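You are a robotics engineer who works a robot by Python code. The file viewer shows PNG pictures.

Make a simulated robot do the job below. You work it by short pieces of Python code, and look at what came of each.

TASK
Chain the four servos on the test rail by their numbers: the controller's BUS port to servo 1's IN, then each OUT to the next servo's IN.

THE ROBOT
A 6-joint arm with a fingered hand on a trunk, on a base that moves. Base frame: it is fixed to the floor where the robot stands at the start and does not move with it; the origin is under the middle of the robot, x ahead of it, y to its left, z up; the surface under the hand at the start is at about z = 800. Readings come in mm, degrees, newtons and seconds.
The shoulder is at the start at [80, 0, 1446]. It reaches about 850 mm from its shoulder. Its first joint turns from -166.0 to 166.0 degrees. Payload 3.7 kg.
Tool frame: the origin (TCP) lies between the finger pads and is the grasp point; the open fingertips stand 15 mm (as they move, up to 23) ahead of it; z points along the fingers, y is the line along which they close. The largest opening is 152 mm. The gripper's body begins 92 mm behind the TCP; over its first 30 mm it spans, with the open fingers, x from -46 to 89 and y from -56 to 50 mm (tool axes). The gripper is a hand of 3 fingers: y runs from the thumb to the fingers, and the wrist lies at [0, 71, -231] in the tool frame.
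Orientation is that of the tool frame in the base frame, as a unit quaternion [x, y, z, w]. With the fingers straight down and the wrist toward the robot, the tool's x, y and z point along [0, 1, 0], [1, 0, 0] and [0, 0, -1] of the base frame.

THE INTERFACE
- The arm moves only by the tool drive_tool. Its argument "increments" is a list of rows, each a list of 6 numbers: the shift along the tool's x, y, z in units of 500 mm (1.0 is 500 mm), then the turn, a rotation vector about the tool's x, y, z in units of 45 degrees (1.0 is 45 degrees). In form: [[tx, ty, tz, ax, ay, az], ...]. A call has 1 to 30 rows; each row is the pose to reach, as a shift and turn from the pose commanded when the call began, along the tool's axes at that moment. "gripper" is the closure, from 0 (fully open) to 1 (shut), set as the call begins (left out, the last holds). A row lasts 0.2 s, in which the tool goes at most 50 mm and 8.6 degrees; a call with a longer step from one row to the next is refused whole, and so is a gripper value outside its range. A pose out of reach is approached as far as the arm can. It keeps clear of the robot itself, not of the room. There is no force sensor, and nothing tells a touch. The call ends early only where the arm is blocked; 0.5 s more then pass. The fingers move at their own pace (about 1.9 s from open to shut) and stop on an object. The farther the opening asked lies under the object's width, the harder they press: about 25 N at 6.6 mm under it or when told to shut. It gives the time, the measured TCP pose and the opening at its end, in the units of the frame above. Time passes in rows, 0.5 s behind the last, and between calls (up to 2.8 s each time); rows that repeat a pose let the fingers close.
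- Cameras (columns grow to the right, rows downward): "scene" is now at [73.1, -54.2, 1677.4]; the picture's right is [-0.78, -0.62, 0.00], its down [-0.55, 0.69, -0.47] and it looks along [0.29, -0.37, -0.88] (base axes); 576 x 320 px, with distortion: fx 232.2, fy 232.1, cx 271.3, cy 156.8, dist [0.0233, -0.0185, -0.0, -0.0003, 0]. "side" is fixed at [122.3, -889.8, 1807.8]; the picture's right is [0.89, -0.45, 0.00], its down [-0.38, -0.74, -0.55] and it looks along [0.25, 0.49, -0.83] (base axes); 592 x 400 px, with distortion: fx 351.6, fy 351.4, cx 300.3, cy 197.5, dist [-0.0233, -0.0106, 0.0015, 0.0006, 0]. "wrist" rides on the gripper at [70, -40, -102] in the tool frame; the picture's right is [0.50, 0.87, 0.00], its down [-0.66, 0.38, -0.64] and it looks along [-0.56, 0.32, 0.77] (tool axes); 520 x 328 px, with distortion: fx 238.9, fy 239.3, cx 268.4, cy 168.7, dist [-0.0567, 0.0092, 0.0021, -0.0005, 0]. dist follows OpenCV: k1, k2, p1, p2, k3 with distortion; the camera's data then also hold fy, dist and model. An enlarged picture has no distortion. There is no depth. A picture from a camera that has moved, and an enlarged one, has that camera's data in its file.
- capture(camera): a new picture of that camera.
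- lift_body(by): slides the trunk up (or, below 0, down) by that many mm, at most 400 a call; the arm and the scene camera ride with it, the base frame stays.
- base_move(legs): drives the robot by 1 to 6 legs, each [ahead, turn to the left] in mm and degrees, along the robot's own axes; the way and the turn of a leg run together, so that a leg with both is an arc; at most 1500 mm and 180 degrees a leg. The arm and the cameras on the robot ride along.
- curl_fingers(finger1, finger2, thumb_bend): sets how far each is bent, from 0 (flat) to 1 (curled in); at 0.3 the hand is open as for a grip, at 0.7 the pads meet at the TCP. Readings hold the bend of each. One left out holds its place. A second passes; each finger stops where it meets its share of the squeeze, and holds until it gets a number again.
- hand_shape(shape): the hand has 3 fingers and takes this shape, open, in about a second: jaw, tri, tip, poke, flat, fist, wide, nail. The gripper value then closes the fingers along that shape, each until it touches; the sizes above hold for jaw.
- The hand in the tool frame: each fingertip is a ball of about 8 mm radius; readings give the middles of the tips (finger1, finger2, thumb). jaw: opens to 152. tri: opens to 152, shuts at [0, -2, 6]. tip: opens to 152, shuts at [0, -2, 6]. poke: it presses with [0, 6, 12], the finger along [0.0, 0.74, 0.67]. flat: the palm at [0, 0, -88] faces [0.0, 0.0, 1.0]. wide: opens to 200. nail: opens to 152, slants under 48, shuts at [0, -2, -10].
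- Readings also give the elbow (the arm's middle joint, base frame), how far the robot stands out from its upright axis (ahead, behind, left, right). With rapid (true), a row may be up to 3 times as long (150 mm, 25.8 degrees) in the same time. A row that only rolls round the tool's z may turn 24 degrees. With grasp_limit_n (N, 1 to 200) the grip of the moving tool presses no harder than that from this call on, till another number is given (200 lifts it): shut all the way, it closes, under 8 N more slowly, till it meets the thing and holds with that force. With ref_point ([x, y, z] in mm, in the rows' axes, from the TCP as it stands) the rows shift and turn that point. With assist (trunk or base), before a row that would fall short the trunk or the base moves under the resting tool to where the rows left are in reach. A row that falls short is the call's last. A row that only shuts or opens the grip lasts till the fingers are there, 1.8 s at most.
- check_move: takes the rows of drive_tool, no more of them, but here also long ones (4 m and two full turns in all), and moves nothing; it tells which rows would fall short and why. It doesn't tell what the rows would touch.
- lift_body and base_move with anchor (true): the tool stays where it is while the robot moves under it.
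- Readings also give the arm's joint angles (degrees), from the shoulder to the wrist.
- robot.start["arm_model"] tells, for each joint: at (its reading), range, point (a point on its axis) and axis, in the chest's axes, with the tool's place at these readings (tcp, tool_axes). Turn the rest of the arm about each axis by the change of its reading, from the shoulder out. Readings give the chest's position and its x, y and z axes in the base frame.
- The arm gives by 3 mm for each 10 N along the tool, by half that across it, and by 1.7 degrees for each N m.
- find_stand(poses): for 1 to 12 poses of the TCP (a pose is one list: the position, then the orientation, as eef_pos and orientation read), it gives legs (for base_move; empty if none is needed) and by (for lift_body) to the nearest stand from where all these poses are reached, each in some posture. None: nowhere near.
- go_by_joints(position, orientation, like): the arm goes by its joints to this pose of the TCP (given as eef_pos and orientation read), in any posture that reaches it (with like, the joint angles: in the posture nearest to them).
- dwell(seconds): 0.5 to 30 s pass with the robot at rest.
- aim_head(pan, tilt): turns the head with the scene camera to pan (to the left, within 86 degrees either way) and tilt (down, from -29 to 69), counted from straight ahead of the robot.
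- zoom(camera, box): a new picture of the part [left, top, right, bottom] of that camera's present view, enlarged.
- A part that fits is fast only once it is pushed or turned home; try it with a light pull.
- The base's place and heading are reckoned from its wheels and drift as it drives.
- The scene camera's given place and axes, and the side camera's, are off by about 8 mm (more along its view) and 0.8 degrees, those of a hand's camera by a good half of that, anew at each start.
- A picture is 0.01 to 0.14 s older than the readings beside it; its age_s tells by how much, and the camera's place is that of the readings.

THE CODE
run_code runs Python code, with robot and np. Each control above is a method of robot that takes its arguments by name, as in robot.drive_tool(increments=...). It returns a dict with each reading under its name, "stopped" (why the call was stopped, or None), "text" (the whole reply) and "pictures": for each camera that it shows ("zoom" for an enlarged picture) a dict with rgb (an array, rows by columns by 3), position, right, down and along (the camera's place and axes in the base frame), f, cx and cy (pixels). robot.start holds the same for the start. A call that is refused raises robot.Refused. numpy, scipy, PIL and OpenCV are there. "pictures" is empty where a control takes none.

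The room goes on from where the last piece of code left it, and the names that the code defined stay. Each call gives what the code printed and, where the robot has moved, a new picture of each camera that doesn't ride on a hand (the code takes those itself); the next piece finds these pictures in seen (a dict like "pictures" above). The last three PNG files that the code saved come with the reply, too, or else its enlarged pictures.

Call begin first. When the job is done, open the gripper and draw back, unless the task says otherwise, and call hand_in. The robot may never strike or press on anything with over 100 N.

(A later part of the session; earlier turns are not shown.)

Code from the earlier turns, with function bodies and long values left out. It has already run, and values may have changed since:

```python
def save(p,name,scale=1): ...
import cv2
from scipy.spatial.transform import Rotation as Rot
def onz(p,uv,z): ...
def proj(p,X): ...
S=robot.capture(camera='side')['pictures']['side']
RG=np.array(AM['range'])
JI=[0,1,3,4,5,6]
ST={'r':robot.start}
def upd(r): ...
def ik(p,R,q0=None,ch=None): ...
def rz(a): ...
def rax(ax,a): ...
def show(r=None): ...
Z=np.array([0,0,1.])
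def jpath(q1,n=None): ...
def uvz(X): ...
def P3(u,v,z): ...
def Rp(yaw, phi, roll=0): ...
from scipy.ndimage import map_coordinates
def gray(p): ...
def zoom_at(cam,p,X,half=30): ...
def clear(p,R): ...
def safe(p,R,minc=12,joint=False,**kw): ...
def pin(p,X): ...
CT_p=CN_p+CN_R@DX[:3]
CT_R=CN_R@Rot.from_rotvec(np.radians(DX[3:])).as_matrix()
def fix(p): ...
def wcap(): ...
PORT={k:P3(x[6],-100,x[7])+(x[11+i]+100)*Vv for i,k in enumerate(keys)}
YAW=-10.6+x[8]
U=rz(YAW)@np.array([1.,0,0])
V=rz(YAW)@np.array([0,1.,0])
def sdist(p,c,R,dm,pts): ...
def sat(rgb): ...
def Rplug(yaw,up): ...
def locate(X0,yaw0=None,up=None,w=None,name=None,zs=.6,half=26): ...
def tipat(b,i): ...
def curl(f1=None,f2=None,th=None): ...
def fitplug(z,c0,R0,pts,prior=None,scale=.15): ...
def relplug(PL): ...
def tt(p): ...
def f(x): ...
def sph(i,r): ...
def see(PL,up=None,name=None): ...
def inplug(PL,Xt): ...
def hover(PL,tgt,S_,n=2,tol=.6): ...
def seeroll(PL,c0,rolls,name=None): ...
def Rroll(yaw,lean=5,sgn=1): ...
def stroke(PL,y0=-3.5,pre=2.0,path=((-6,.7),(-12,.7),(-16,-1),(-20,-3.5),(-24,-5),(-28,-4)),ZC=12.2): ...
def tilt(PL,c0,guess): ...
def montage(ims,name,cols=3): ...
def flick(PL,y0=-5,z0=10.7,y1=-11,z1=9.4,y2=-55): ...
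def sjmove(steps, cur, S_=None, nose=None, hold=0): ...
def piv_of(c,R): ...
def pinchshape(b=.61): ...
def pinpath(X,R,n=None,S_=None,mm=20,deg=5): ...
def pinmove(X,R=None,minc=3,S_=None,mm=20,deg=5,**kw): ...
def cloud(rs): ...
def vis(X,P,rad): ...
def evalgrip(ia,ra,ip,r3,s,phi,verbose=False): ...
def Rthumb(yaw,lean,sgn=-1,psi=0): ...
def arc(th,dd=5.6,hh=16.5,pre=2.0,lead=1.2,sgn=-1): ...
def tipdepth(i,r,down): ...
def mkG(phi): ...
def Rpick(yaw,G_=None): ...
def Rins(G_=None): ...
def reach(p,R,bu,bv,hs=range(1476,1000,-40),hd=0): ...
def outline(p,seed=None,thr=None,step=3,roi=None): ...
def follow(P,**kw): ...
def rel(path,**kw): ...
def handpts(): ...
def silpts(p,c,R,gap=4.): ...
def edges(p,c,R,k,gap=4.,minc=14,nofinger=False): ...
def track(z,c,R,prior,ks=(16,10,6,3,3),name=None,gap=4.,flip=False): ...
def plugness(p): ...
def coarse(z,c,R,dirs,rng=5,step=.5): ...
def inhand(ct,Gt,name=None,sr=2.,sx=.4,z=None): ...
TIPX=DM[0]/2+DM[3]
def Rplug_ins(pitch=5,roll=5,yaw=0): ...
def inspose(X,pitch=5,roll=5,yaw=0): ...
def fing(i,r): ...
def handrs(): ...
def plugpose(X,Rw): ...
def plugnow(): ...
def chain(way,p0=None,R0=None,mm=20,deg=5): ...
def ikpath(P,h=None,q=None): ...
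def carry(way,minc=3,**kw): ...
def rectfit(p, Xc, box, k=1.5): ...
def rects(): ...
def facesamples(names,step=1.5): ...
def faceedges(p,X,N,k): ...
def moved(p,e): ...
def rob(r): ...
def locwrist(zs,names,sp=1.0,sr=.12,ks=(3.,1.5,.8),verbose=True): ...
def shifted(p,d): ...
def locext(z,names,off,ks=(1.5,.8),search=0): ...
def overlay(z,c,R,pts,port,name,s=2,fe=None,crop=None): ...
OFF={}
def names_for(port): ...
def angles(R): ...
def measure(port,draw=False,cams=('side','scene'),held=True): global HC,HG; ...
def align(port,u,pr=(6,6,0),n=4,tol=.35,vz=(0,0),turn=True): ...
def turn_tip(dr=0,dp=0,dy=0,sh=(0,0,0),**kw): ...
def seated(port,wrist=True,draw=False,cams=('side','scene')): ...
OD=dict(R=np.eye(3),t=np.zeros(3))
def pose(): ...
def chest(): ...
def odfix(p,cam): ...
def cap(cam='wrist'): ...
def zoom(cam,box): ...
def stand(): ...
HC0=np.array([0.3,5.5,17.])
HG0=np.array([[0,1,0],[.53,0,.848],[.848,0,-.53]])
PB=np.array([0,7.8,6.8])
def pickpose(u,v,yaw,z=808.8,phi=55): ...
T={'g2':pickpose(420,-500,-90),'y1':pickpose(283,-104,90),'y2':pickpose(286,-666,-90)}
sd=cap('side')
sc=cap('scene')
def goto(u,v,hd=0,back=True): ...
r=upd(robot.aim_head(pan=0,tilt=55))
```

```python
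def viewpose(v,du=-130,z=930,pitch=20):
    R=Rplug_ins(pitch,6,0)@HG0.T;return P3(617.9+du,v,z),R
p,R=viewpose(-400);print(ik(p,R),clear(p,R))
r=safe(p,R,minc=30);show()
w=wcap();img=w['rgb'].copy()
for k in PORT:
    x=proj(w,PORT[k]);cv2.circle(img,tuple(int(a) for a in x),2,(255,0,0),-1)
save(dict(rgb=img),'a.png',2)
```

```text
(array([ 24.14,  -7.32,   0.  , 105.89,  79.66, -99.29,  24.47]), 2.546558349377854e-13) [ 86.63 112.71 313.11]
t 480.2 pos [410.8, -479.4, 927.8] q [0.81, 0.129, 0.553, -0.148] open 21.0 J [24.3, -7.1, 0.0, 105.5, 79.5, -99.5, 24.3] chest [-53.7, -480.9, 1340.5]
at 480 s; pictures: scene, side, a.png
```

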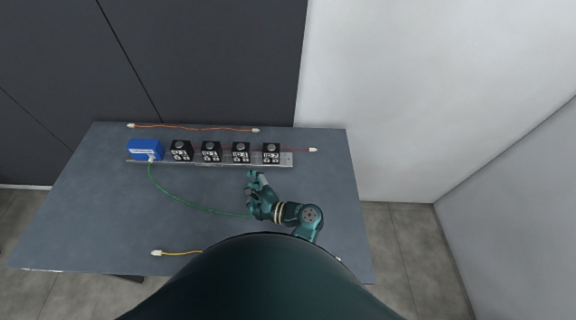

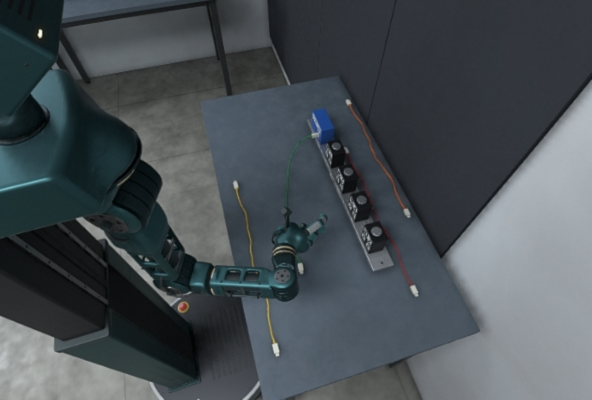

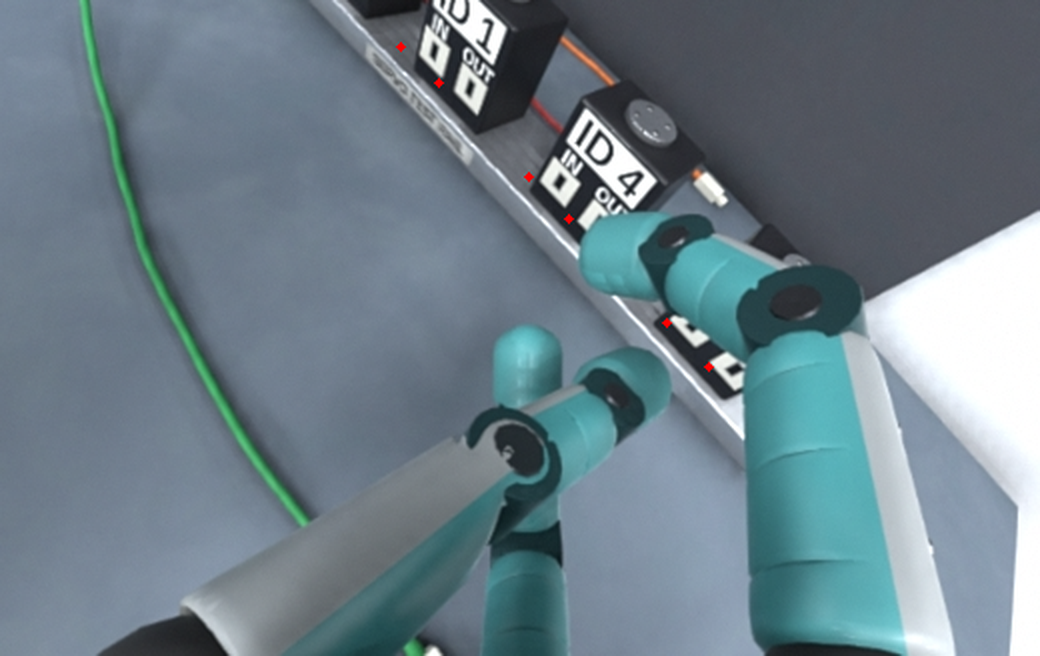

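```python
def devzoom(w,port,m=0):
    Lc=[c+V*(b[0]+b[1])/2+Z*35 for n,c,b in rects() if n=='L'+port[0]][0];hw=(47 if port=='bus' else 32)+m
    uv=proj(w,[Lc+V*a+Z*b for a in(-hw,hw) for b in(-50-m,14+m)]);bx=np.clip([*uv.min(0),*uv.max(0)],0,[520,328,520,328])
    return fix(zoom('wrist',bx))
def devshift(z,port,search=35):
    # planar shift to add to the camera so that the device's face fits
    names=names_for(port);X,N=facesamples(names,2.);g=cv2.GaussianBlur(z['rgb'][...,0].astype(np.float32),(0,0),1.5);best=(-1e9,None)
    A=X-N[:,1]*1.3;B=X+N[:,1]*1.3
    for du in np.arange(-search,search+.1,1.5):
        for dv in np.arange(-search,search+.1,1.):
            d=P3(du,dv,0);sc=np.clip(map_coordinates(g,pin(z,A-d).T[::-1],order=1,mode='nearest')-map_coordinates(g,pin(z,B-d).T[::-1],order=1,mode='nearest'),-30,90).mean()
            if sc>best[0]: best=(sc,d)
    e0=np.r_[best[1],0,0,0];z1=moved(z,e0);e,ob=locwrist([z1],names,sp=2.5,verbose=False)
    # displacement of the face as seen (true - seen)
    zc=moved(z1,e);Xc=X.mean(0);tc=z1['tool'][0];E=Rot.from_rotvec(np.radians(e[3:])).as_matrix()
    seen_=tc+E.T@(Xc-tc-e[:3])-e0[:3]
    return Xc,seen_,best[0],len(ob[0][2])
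OBS=[]
for dev in('4in','2in','1in','3in'):
    v=uvz(PORT[dev])[1]-60;p,R=viewpose(v-20 if dev=='2in' else v,-120,915,12)
    r=safe(p,R,minc=25);w=wcap();z=devzoom(w,dev,25);Xc,Xs,sc,n=devshift(z,dev);OBS.append((dev,Xc,Xs))
    print(dev,uvz(Xc-Xs),round(sc,1),n);save(z,{'4in':'d.png','2in':'a.png','1in':'b.png','3in':'c.png'}[dev])
```

```text
4in [-14.1   11.86  -2.03] 60.6 137
Traceback (most recent call last):
  File "code106", line 21, in <module>
    r=safe(p,R,minc=25);w=wcap();z=devzoom(w,dev,25);Xc,Xs,sc,n=devshift(z,dev);OBS.append((dev,Xc,Xs))
  File "code17", line 24, in safe
    if e>.5: raise Exception(f'unreachable {e:.1f} {q}')
             ^^^^^^^^^^^^^^^^^^^^^^^^^^^^^^^^^^^^^^^^^^^
Exception: unreachable 3.4 [  43.96    4.02    0.     85.66   79.52 -115.      4.8 ]
at 481 s; pictures: scene, side, d.png
```

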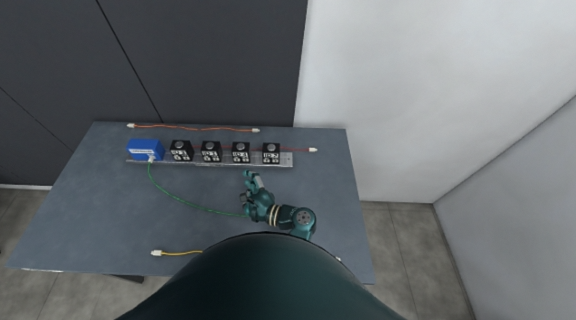

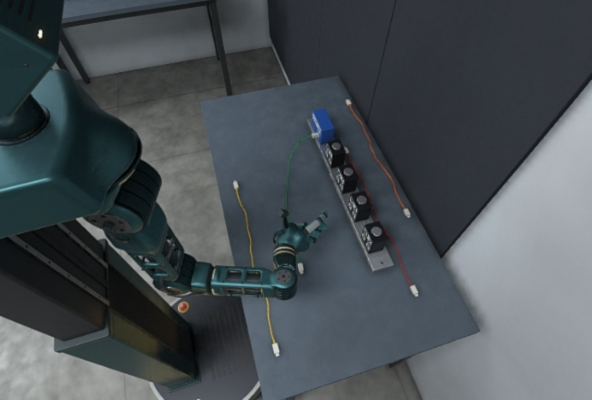

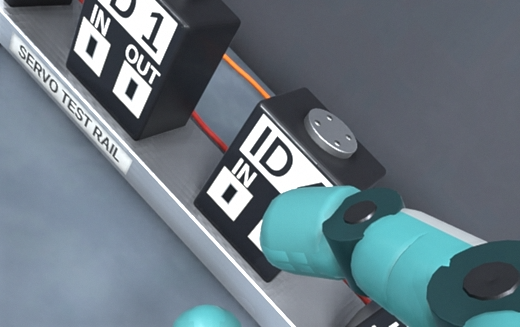

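```python
OBS=[]
for dev in('2in','4in','1in','3in','bus'):
    v=uvz(PORT[dev])[1]-95
    for pt in(16,22,28,34):
        p,R=viewpose(v,-110,910+(pt-16)*1.5,pt)
        if ik(p,R)[1]<.1:break
    r=safe(p,R,minc=25);w=wcap();z=devzoom(w,dev,25);Xc,Xs,sc,n=devshift(z,dev);OBS.append((dev,Xc,Xs))
    print(dev,pt,uvz(Xc-Xs),round(sc,1),n);save(z,{'4in':'d.png','2in':'a.png','1in':'b.png','3in':'e.png','bus':'c.png'}[dev])
```

```text
Traceback (most recent call last):
  File "code107", line 7, in <module>
    r=safe(p,R,minc=25);w=wcap();z=devzoom(w,dev,25);Xc,Xs,sc,n=devshift(z,dev);OBS.append((dev,Xc,Xs))
  File "code17", line 24, in safe
    if e>.5: raise Exception(f'unreachable {e:.1f} {q}')
             ^^^^^^^^^^^^^^^^^^^^^^^^^^^^^^^^^^^^^^^^^^^
Exception: unreachable 18.6 [  40.45    8.23    0.     95.83   80.12 -115.     39.51]
at 481 s; pictures: none, as the robot has not moved
```

```python
def lookpose(Xc,dist=185,px=(235,75),opts=None,minc=25):
    d=np.array([(px[0]-268.4)/238.9,(px[1]-168.7)/239.3,1]);d=CT_p+CT_R@(d/np.linalg.norm(d))*dist
    for pt,yw in opts or [(14,0),(20,-12),(20,-25),(28,-25),(28,-40),(20,12),(28,20)]:
        R=Rplug_ins(pt,10,yw)@HG0.T;p=Xc-R@d;q,e=ik(p,R)
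        if e<.1 and clear(p,R).min()>minc and min((q-RG[:,0])[JI].min(),(RG[:,1]-q)[JI].min(),q[3]-25)>2: return p,R
    return None
def devcentre(dev): return PORT[dev]+V*(20 if dev=='bus' else -17)+Z*18
OBS=[]
for dev in('2in','4in','1in','3in','bus'):
    a=lookpose(devcentre(dev))
    if a is None: print(dev,'no pose');continue
    r=safe(*a,minc=20);w=wcap();z=devzoom(w,dev,25);Xc,Xs,sc,n=devshift(z,dev);OBS.append((dev,Xc,Xs))
    print(dev,uvz(pose()[0]),uvz(Xc-Xs),round(sc,1),n);save(z,{'4in':'d.png','2in':'a.png','1in':'b.png','3in':'e.png','bus':'c.png'}[dev])
```

```text
2in [ 562.05 -509.21  884.2 ] [-13.79  12.92  -1.73] 89.8 206
4in [ 559.44 -396.24  881.7 ] [-13.73  12.34  -0.99] 89.2 206
1in [ 564.86 -281.04  884.3 ] [-16.29  12.13  -0.2 ] 89.0 206
3in [ 559.6  -167.42  884.  ] [-16.87  11.63  -1.23] 89.2 206
bus [562.09 -35.06 885.1 ] [-17.29   9.83  -1.04] 83.5 179
at 488 s; pictures: scene, side, b.png, e.png, c.png
```

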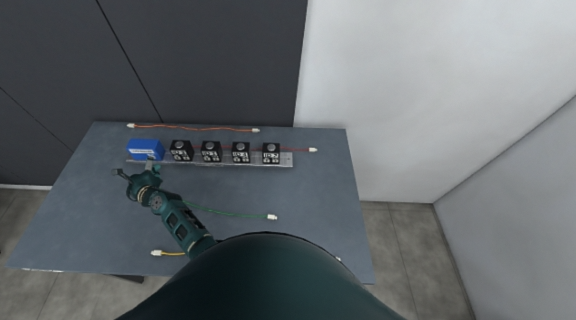

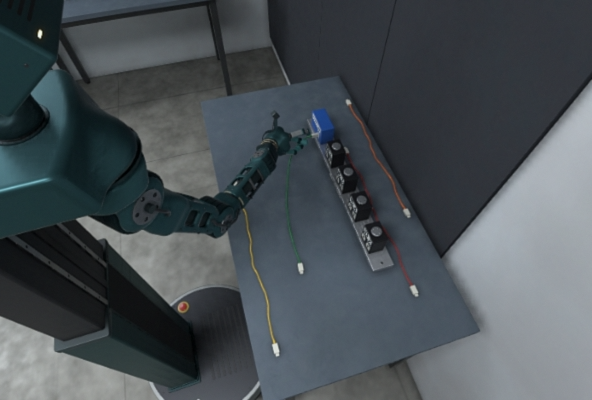

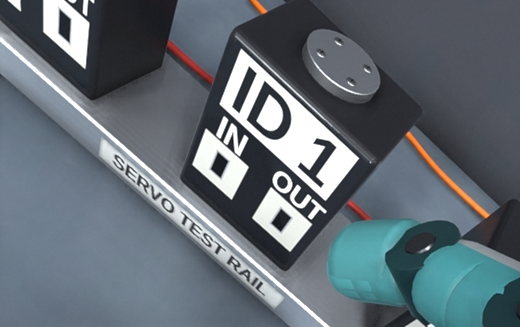

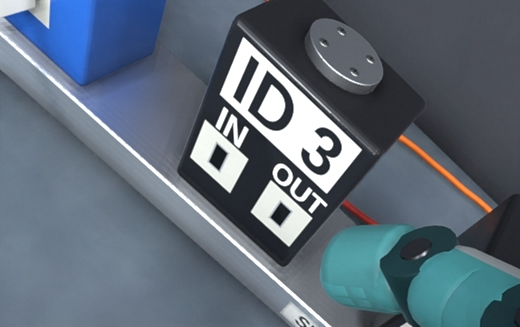

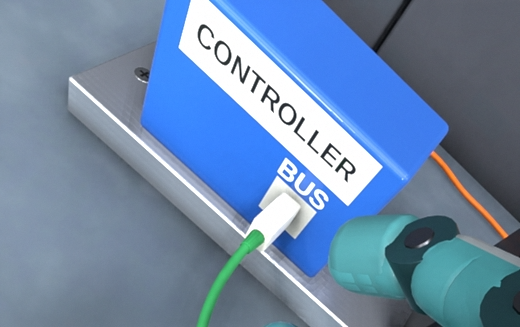

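```python
def applyobs(OBS,rot=True):
    A=np.array([o[2] for o in OBS]);B=np.array([o[1] for o in OBS]);a,b=A.mean(0),B.mean(0);th=0
    if rot and len(OBS)>1:
        A0,B0=A-a,B-b;th=np.degrees(np.arctan2((A0[:,0]*B0[:,1]-A0[:,1]*B0[:,0]).sum(),(A0[:,:2]*B0[:,:2]).sum()))
    E=rz(th);t=b-E@a;t[2]=0
    OD['R'],OD['t']=E@OD['R'],E@OD['t']+t
    print('turn',round(th,2),'resid',np.round(uvz(B-(A@E.T+t)),1).tolist(),'stand',stand())
applyobs(OBS)
sd=zoom('side',[285,254,315,284]);print(uvz(onz(shifted(S,OFF['side']*S['f']),np.array([300.5,269]),805)))
p,R=pickpose(420,-500,-90,z=880);q,e=ik(p,R);print(q,e,ST['r']['joint angles'])
r=rel([P3(-30,-10,40)],mm=25)
P=jpath(q);print(np.min([clear(*a) for a in P],0),len(P))
```

```text
turn 0.49 resid [[-0.2, 1.2, -1.7], [0.9, 0.6, -1.0], [-0.7, 0.4, -0.2], [-0.3, -0.1, -1.2], [0.4, -1.9, -1.0]] stand (array([  16.7, -476.5, 1339.8]), np.float64(1.64))
[ 403.31 -472.64  805.  ]
[ -20.69    9.55    0.    100.64  -15.51 -115.    106.34] 1.261539686591864 [-45.5, 20.7, 0.0, 62.9, 61.7, -19.5, 41.5]
[ 18.57  55.56 266.56] 22
at 489 s; pictures: scene, side, 1226_zoom.png
```

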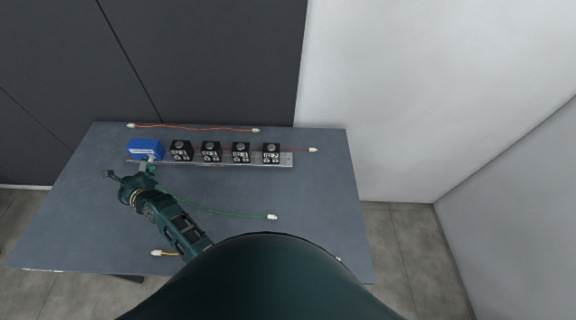

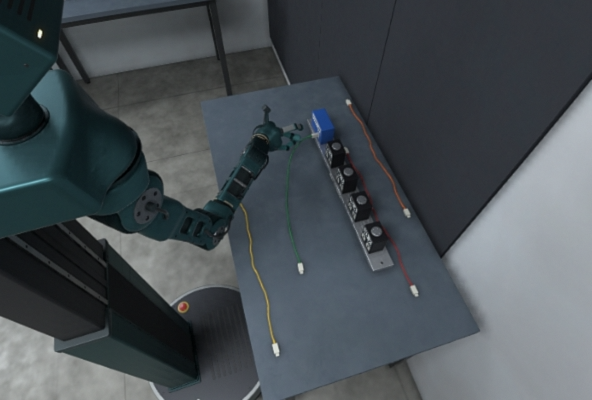

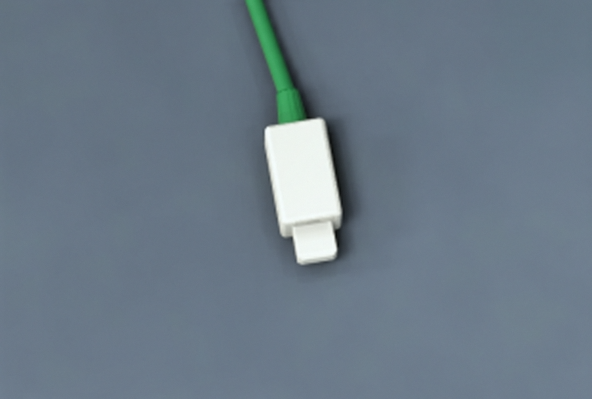

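```python
def trunk(h,anchor=False):
    by=h-chest()[0][2]
    if abs(by)>3: return upd(robot.lift_body(by=float(by),anchor=anchor))
def margin(q): return min((q-RG[:,0])[JI].min(),(RG[:,1]-q)[JI].min(),q[3]-20)
trunk(1400)
r=curl(.61,.61);print(r['fingertips'])
p,R=pickpose(403,-473,-88,z=850);q,e=ik(p,R);print(q,e)
r=safe(p,R,minc=20,joint=True);show()
PL=locate(P3(403,-473,805),YAW-88,False,name='a.png')
```

```text
[[21.6, 11.7, 5.9], [-23.3, 13.1, 6.5], [0.5, 36.2, -11.9]]
[-26.02   7.2    0.    84.32 -13.63 -97.92 114.53] 4.872618428535161e-13
Traceback (most recent call last):
  File "code110", line 8, in <module>
    r=safe(p,R,minc=20,joint=True);show()
  File "code17", line 27, in safe
    if c.min()<minc: raise Exception(f'clearance {c} joint={not ok}')
                     ^^^^^^^^^^^^^^^^^^^^^^^^^^^^^^^^^^^^^^^^^^^^^^^^
Exception: clearance [ 14.06  73.36 283.23] joint=True
at 491 s; pictures: scene, side
```

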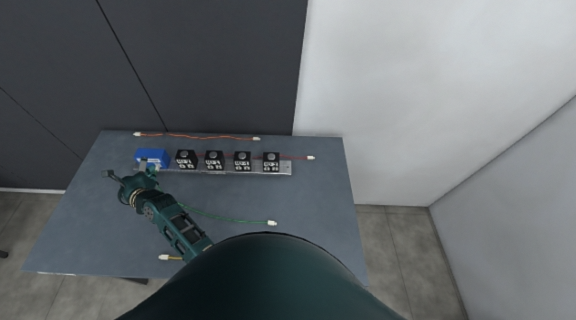

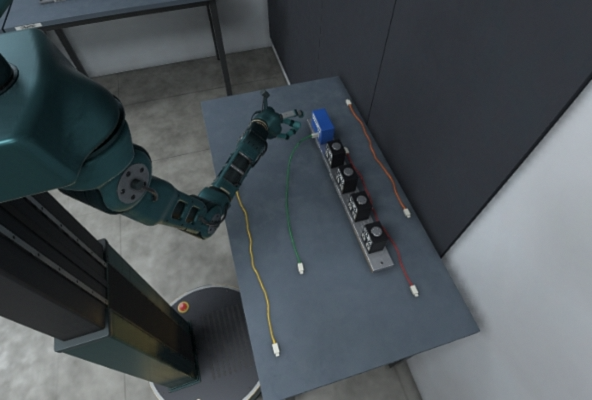

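```python
p1,R=pickpose(403,-473,-88,z=900);print(ik(p1,R))
r=safe(p1,R,minc=30,joint=True)
p,R=pickpose(403,-473,-88,z=845);r=safe(p,R,minc=20);show();print(ST['r']['fingertips'])
PL=locate(P3(403,-473,805),YAW-88,False,name='a.png')
```

```text
(array([ -26.02,    7.1 ,    0.  ,   95.31,  -14.24, -108.5 ,  111.84]), 3.1650919410063983e-13)
t 496.8 pos [328.5, -538.5, 840.3] q [0.884, -0.068, -0.037, 0.461] open 21.0 J [-26.0, 7.5, 0.0, 82.2, -13.6, -96.3, 115.2] chest [-54.1, -479.3, 1399.9]
[[21.6, 11.7, 5.9], [-23.3, 13.1, 6.5], [0.5, 36.2, -11.9]]
plug [ 408.67 -468.8   804.53] yaw(table) -97.0 flat cost [(np.float64(1.679), False)] 109
at 497 s; pictures: scene, side, a.png
```

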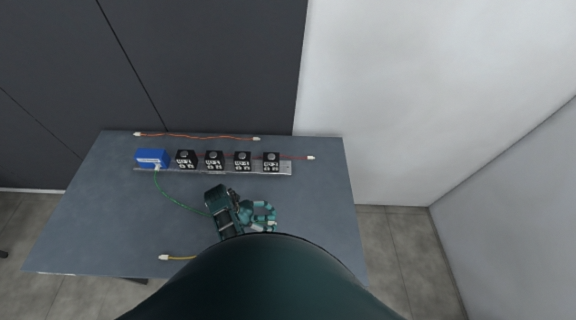

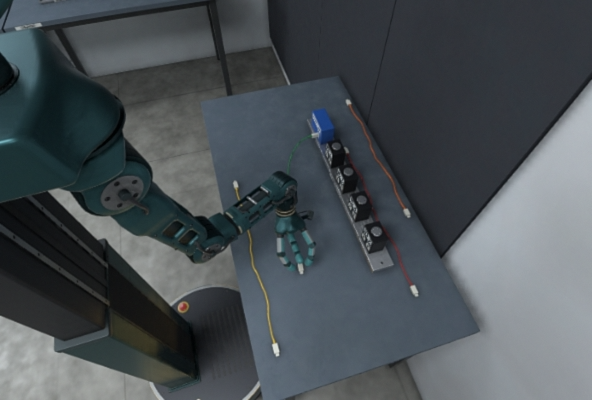

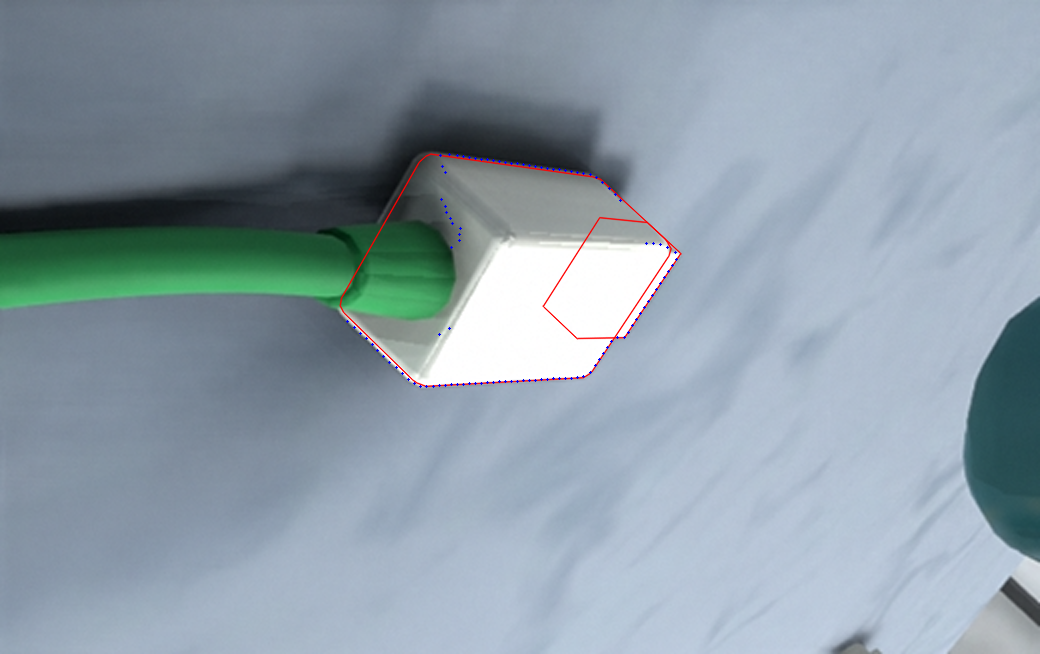

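```python
a=onz(sd,np.array([294.5,122.]),809.5);b=onz(sd,np.array([310.5,219.]),809.5);d=uvz(b-a);print('side yaw',np.degrees(np.arctan2(d[1],d[0])),d)
PL=see(PL,name='a.png');print(uvz(PL['c']),PL['yaw']-YAW,PL['cost'])
r=curl(f2=.62);print(r['fingertips'])
R=Rp(PL['yaw']-YAW,55,0);r=pinmove(PL['c']+rz(PL['yaw'])@[-4,0,18],R,S_=PB)
PL=see(PL,name='b.png');print(uvz(PL['c']),PL['yaw']-YAW,PL['cost'],inplug(PL,PB))
```

```text
side yaw -98.07502844183004 [ -3.31 -23.32   0.  ]
[ 409.33 -467.48  805.08] -96.97066741038321 0.5115503188318158
[[21.6, 11.7, 5.9], [-20.0, 12.3, 6.1], [0.5, 36.2, -11.9]]
[ 410.41 -466.47  804.84] -97.17991367349154 0.6280045270295498 [-3.66 -2.02 18.35]
at 499 s; pictures: scene, side, a.png, b.png
```

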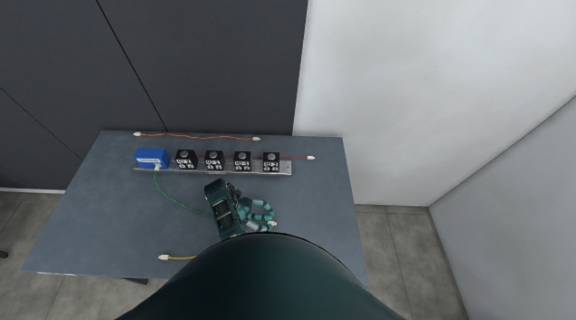

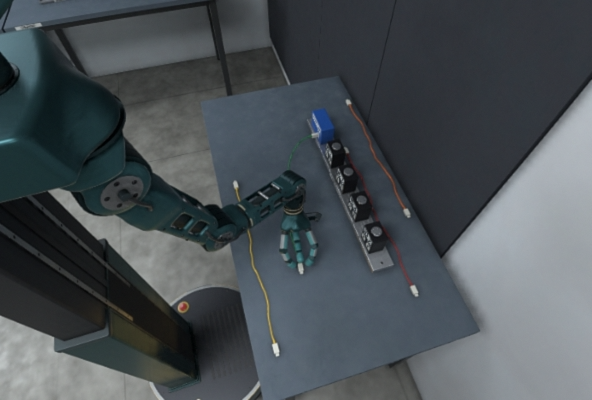

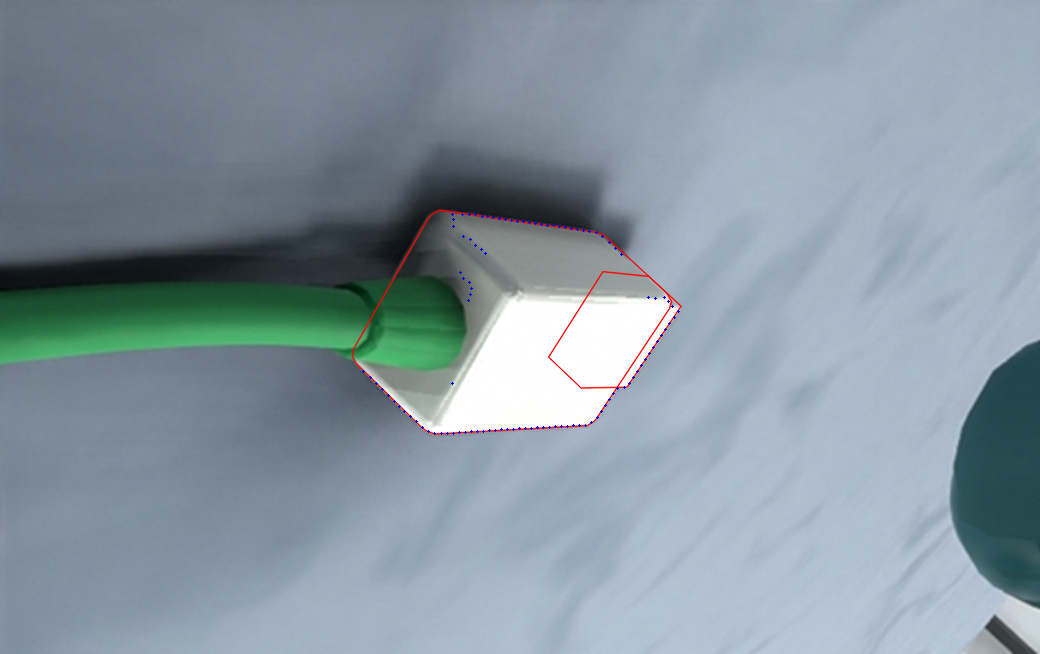

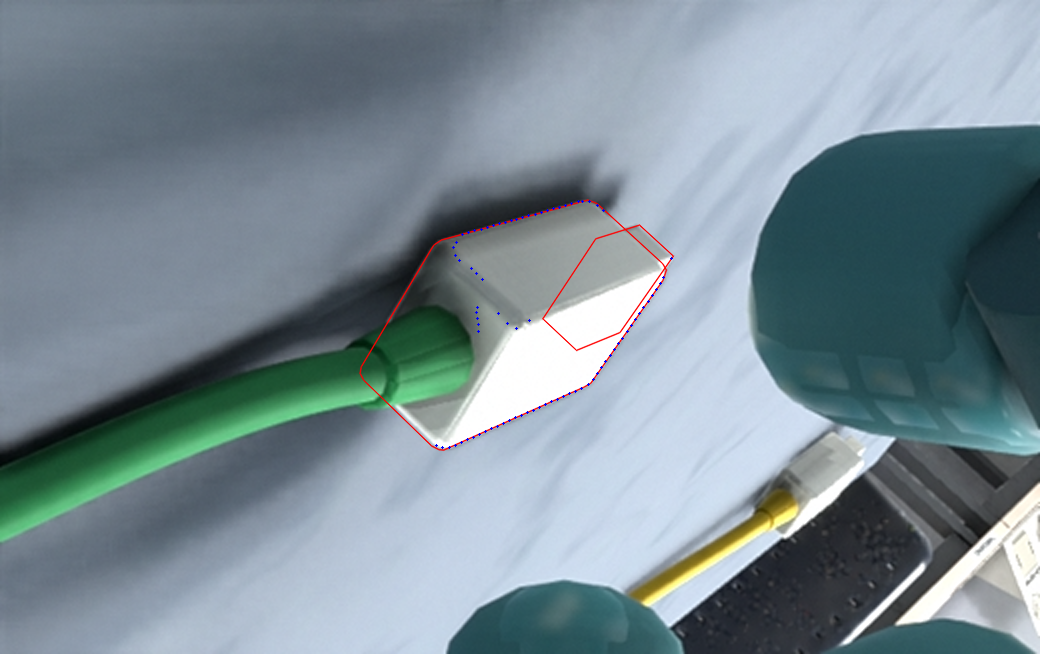

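```python
def Rw(yaw,roll,pitch=0): return rz(YAW+yaw)@rax([0,1,0],pitch)@rax([1,0,0],roll)
def feas(way,p0,R0,hs=range(1440,1199,-20)):
    # per leg: trunk heights at which it is reachable with margin
    q={h:None for h in hs};out=[]
    for X,R_ in way:
        P=chain([(X,R_)],p0,R0,mm=40,deg=10);ok=[]
        for h in hs:
            e=ikpath(P,h,q[h]);q[h]=e[3]
            if e[0]<.3 and e[1]>2 and e[2]<35: ok.append(h)
        print(np.round(uvz(X)),(min(ok),max(ok),len(ok)) if ok else None,np.round(np.min([clear(*a) for a in P],0),1));out.append(ok);p0,R0=np.array(X),R_
    return out
HC,HG=HC0.copy(),HG0.copy();y0=PL['yaw']-YAW;pv=uvz(PORT['1in'])[1]
way=[(PL['c']+Z*45,Rw(y0,0)),(P3(450,-400,880),Rw(-55,10,5)),(P3(490,-320,890),Rw(-15,45,7)),(P3(530,pv,885),Rplug_ins(7,4)),(PORT['1in']-U*(TIPX+18),Rplug_ins(7,3))]
o=feas(way,PL['c'],PL['R'])
PL,b=hover(PL,[-4,0,9],PB,3)
```

```text
[ 410. -466.  850.] (1340, 1440, 6) [ 29.9  97.1 308.1]
[ 450. -400.  880.] (1340, 1440, 6) [ 58.  108.4 319.4]
[ 490. -320.  890.] (1280, 1440, 9) [ 75.5 120.5 330.5]
[ 530. -213.  885.] (1200, 1440, 13) [ 33.5  82.  292.4]
[ 580. -213.  844.] (1200, 1380, 10) [ -8.6  31.2 242.2]
hover [-4.12 -0.42  9.76] 0.96
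at 499 s; pictures: scene, side, 1248_zoom.png, 1251_zoom.png
```

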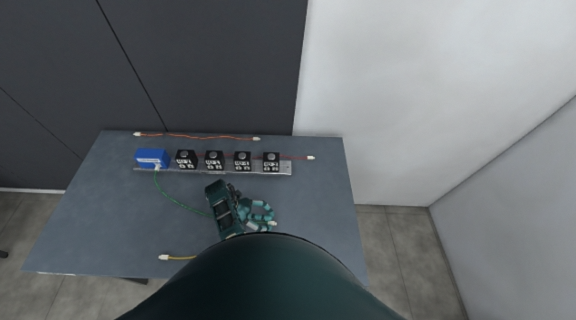

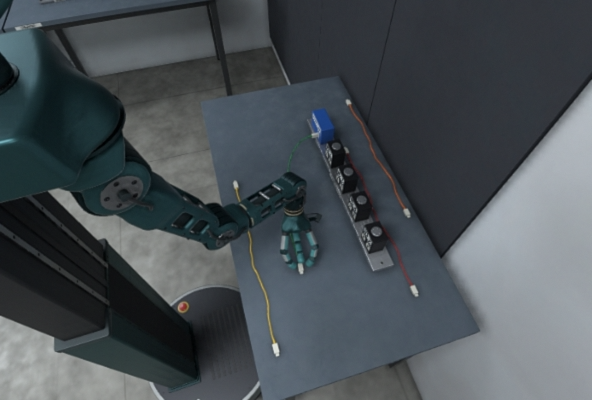

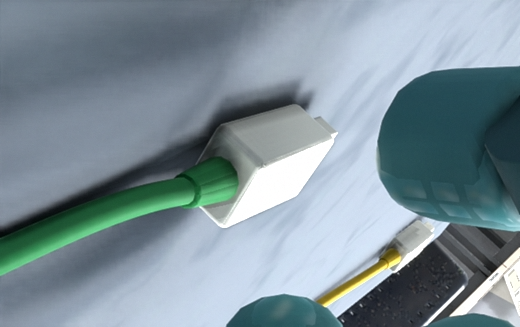

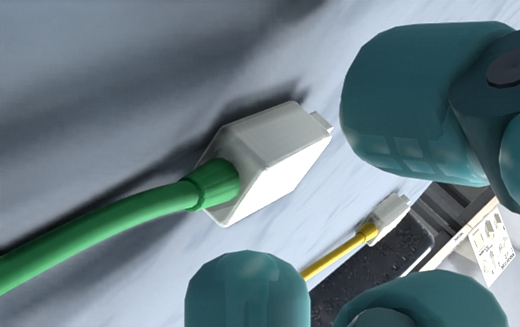

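```python
def grab(PL,b,zt=4.0,xt=-4):
    global HC,HG
    rel([rz(PL['yaw'])@(np.array([xt,0,zt])-b)],mm=3)
    PL2=see(PL);b2=inplug(PL2,PB);print('before closing',b2,round(PL2['cost'],2),round(PL2['yaw']-YAW,1))
    if b2[2]>zt+.7 and abs(b2[2]-zt)<3: rel([Z*(zt-b2[2])],mm=3);PL2=see(PL2);b2=inplug(PL2,PB);print('again',b2)
    tp,tR=PL2['tool'];ct,Gt=tR.T@(PL2['c']-tp),tR.T@PL2['R']
    r=curl(.7,.7);print(r['fingertips'],r['bend'])
    r=rel([Z*6,Z*25],mm=6);print(r['fingertips'],r['bend'])
    HC,HG=inhand(ct,Gt,'a.png',sr=4,sx=2);print(HC,np.round(HG,2).tolist())
    return PL2
PL=grab(PL,b)
save(zoom_at('side',S,plugnow()[0],40),'b.png')
```

```text
before closing [-4.42  0.56  3.7 ] 1.42 -97.5
[[12.7, 7.8, 9.5], [-13.2, 7.5, 10.3], [0.5, 36.2, -11.9]] [0.65, 0.65, 0.78]
[[12.7, 6.3, 10.0], [-13.0, 8.0, 11.1], [0.5, 36.2, -11.9]] [0.65, 0.65, 0.78]
in hand [ 0.   14.28 18.83] [ 0.13 14.77 17.61] turn (plug axes) [ 4.35  1.39 -0.1 ] sd [1.13 0.63 1.47 0.59 2.11 1.15] 24 0.29
[ 0.13 14.77 17.61] [[-0.01, 1.0, -0.08], [0.55, 0.07, 0.83], [0.83, -0.03, -0.55]]
at 503 s; pictures: scene, side, a.png, b.png
```

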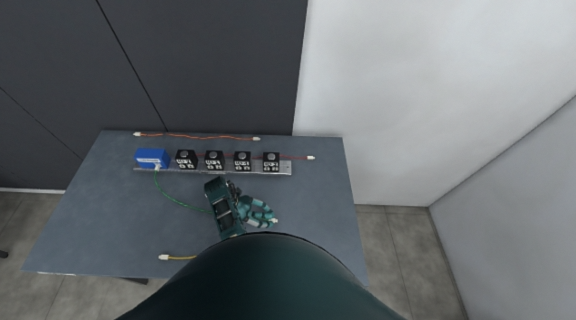

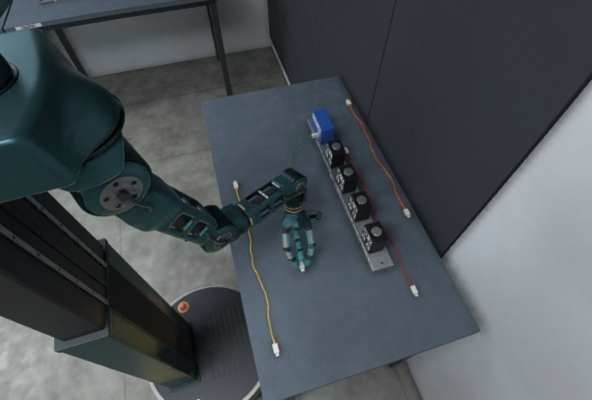

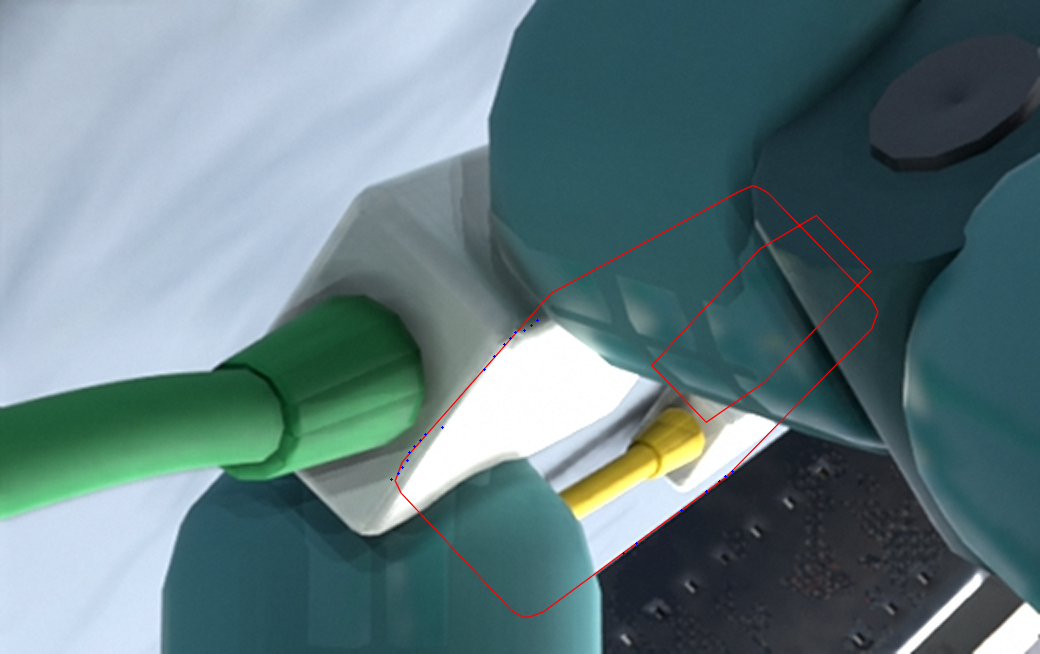

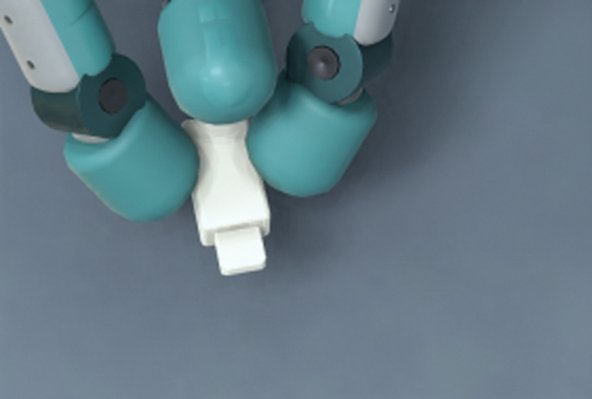

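```python
HC,HG=HC0.copy(),HG0.copy()
r=carry(way[:4],minc=10);print(r['fingertips'])
r=trunk(1310,True);show();print(r['fingertips'])
r=carry([(PORT['1in']-U*(TIPX+30)+Z*8,Rplug_ins(7,3))],minc=4);print(r['fingertips'],clear(*pose()))
r=upd(robot.aim_head(pan=20,tilt=52))
p=cap('scene');z=zoom_at('scene',p,PORT['1in']-U*12,45);d,n=locext(z,names_for('1in'),(0,0),ks=(2.5,1.2,.8),search=25);print(d,n);OFF['scene']=d
z=zoom_at('side',shifted(S,OFF['side']*S['f']),PORT['1in']-U*12,45);d,n=locext(z,names_for('1in'),OFF['side'],ks=(2.5,1.2,.8),search=8);print(d,n,OFF['side']);OFF['side']=d
measure('1in',draw=True)
```

```text
[[12.7, 6.3, 10.0], [-13.0, 8.0, 11.1], [0.5, 36.2, -11.9]]
t 510.9 pos [480.6, -315.6, 887.9] q [0.743, 0.14, 0.643, -0.126] open 22.9 J [-14.5, -3.9, 0.0, 91.1, 84.6, -56.3, 6.2] chest [-53.3, -479.2, 1310.4]
[[12.7, 6.3, 10.0], [-13.0, 8.0, 11.1], [0.5, 36.2, -11.9]]
[[12.7, 6.3, 10.0], [-13.0, 8.0, 11.1], [0.5, 36.2, -11.9]] [  7.79  42.33 253.33]
[-0.   -0.01] 281
[-0.01  0.  ] 302 [-0.01  0.  ]
tip [-28.83  -3.31   4.34] pitch,roll,yaw [ 3.3  5.8 -5.4] | hand shift [-0.62  0.59  2.45] n 102 [('wrist', 77), ('side', 74), ('scene', 16)] fix [-1.4 -0.1 -0.6]
at 513 s; pictures: scene, side, a.png, b.png, c.png
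```

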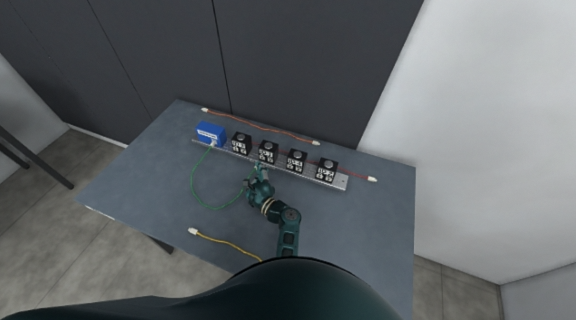

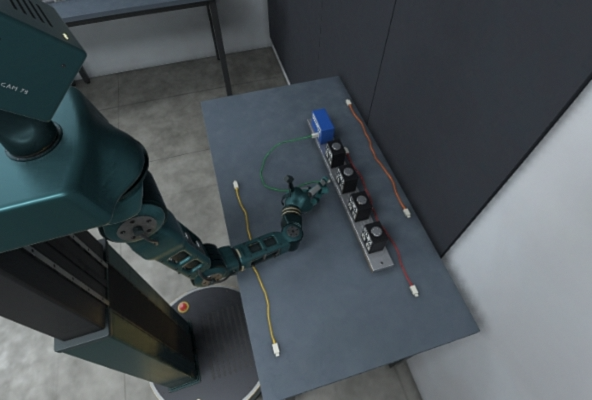

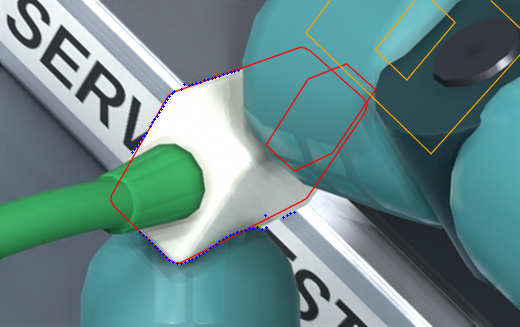

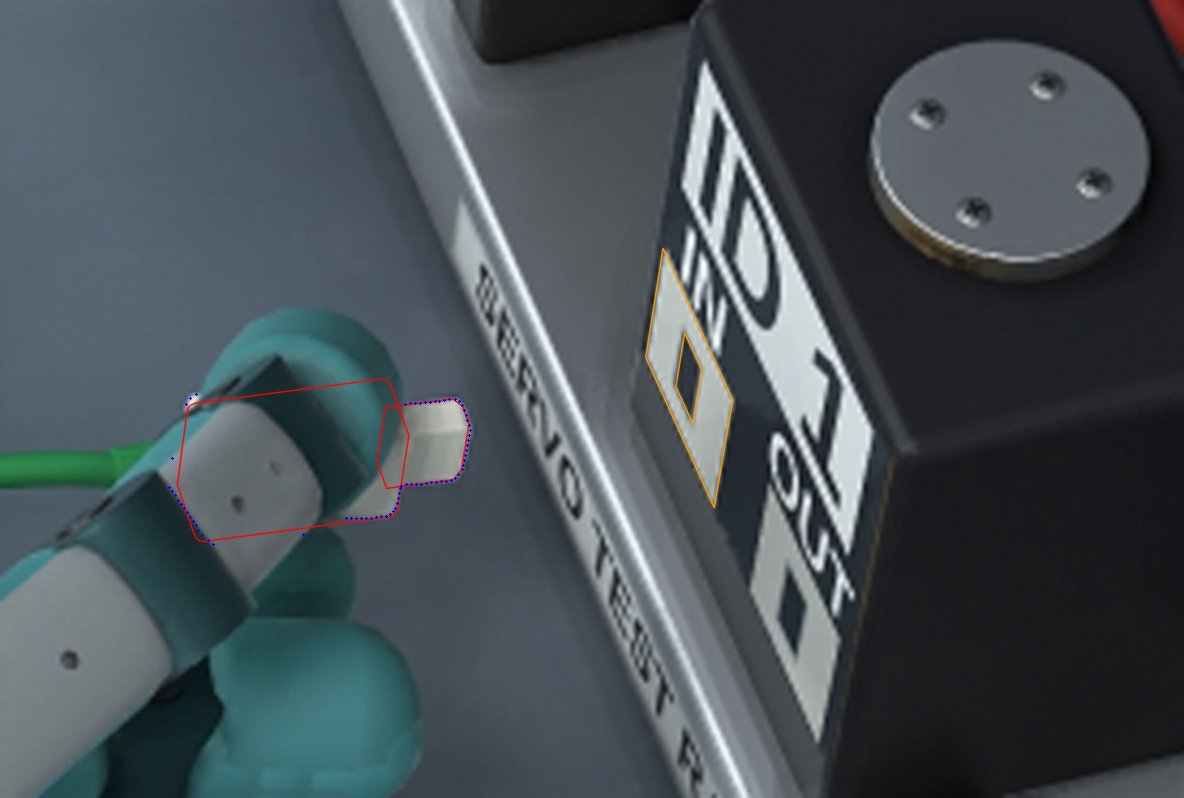

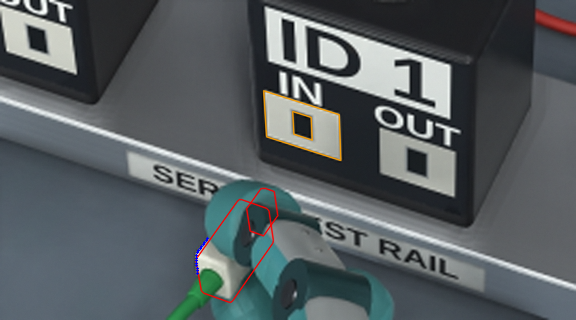

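```python
for k in range(3): measure('1in',draw=k==2)
print(HC,np.round(HG,3).tolist())
for pr in[(4,2),(5,2),(6,2),(7,2),(7,1),(8,2)]:
    a=inspose(PORT['1in'],*pr);print(pr,clear(*a),ik(*a)[1])
```

```text
tip [-28.89  -3.54   4.68] pitch,roll,yaw [ 2.8  5.8 -5.9] | hand shift [ 0.14  0.02 -0.14] n 102 [('wrist', 79), ('side', 75), ('scene', 16)] fix [-1.4 -0.1 -0.6]
tip [-28.94  -3.64   4.83] pitch,roll,yaw [ 2.4  6.  -6.1] | hand shift [-0.01  0.05  0.05] n 102 [('wrist', 77), ('side', 73), ('scene', 16)] fix [-1.5 -0.2 -0.5]
tip [-28.93  -3.6    4.77] pitch,roll,yaw [ 2.5  5.8 -6. ] | hand shift [-0.04  0.01  0.05] n 102 [('wrist', 79), ('side', 74), ('scene', 16)] fix [-1.5 -0.2 -0.5]
[-0.22  6.17 19.43] [[0.073, 0.997, 0.037], [0.621, -0.075, 0.78], [0.78, -0.034, -0.624]]
(4, 2) [  0.23  14.73 225.73] 3.2518633059941947e-13
(5, 2) [  1.29  14.46 225.46] 1.5659193923777386e-13
(6, 2) [  2.36  14.17 225.17] 2.0872411253320564e-13
(7, 2) [  3.44  13.88 224.88] 3.106627149582509e-13
(7, 1) [  2.6  13.9 224.9] 2.7788349377958374e-13
(8, 2) [  4.53  13.59 224.59] 1.986657372724972e-13
at 513 s; pictures: a.png, b.png, c.png
```

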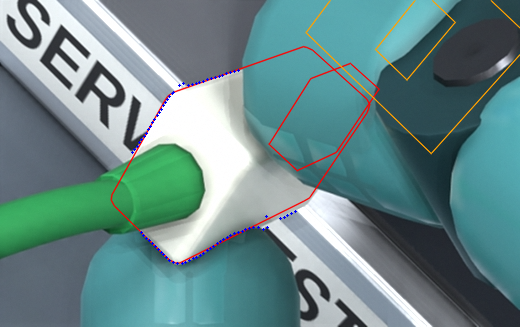

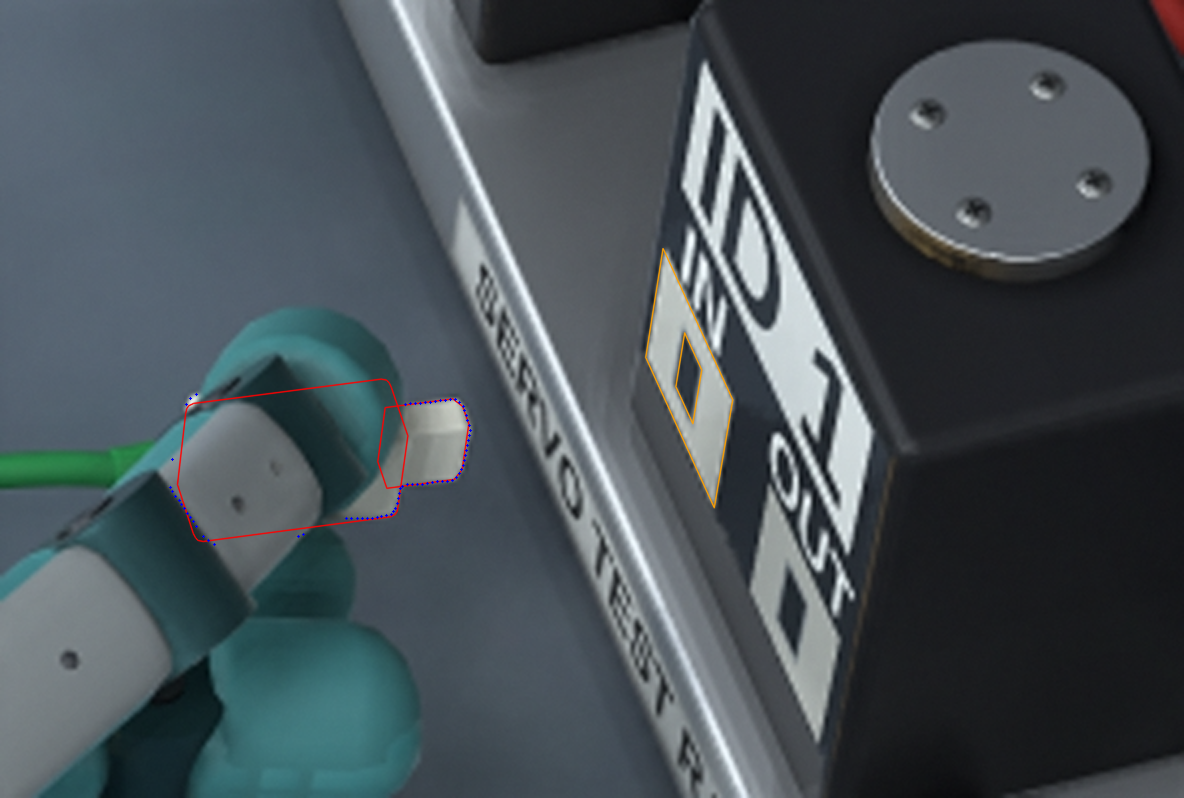

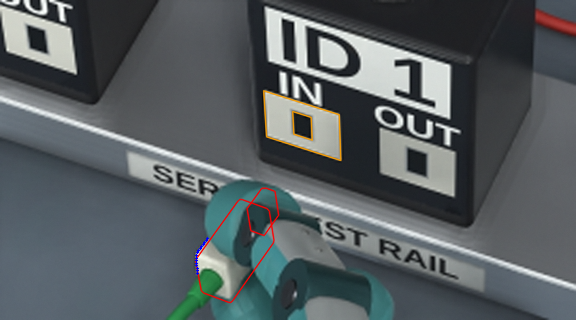

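```python
tip=align('1in',-12,pr=(6,2,0),n=1,vz=(0,1.0))
tip=align('1in',-3,pr=(6,2,0),n=3,tol=.35,vz=(0,0))
print(clear(*pose()));measure('1in',draw=True)
```

```text
tip [-28.98  -3.77   5.01] pitch,roll,yaw [ 2.2  5.8 -6.3] | hand shift [ 0.18 -0.06 -0.26] n 102 [('wrist', 75), ('side', 73), ('scene', 16)] fix [-1.4 -0.1 -0.6]
tip [-12.23  -0.55   1.66] pitch,roll,yaw [ 7.   2.3 -2.4] | hand shift [ 0.62 -0.09 -1.11] n 83 [('wrist', 84), ('side', 42), ('scene', 13)] fix [-0.4 -0.4 -0.6]
tip [-12.26  -0.59   1.73] pitch,roll,yaw [ 6.9  2.1 -2.5] | hand shift [ 0.06 -0.01 -0.06] n 83 [('wrist', 84), ('side', 42), ('scene', 13)] fix [-0.4 -0.4 -0.7]
tip [-3.01 -0.47 -1.89] pitch,roll,yaw [ 7.3  2.6 -0.7] | hand shift [ 0.15 -0.01 -0.32] n 80 [('wrist', 91), ('side', 40), ('scene', 12)] fix [ 0.  -1.3 -1.7]
tip [-2.8  -0.3   0.89] pitch,roll,yaw [ 5.5  2.3 -0.9] | hand shift [-0.26  0.22  0.44] n 77 [('wrist', 93), ('side', 44), ('scene', 9)] fix [ 0.7 -0.3 -0.7]
tip [-3.03 -0.23 -0.11] pitch,roll,yaw [ 5.4  2.1 -1. ] | hand shift [ 0.04 -0.02 -0.09] n 78 [('wrist', 93), ('side', 42), ('scene', 12)] fix [ 0.4 -1.3 -0.7]
[  0.31  15.3  226.3 ]
tip [-3.04 -0.26 -0.07] pitch,roll,yaw [ 5.4  2.  -1. ] | hand shift [ 0.06 -0.02 -0.08] n 78 [('wrist', 93), ('side', 41), ('scene', 11)] fix [ 0.5 -1.2 -0.7]
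at 518 s; pictures: scene, side, a.png, b.png, c.png
```

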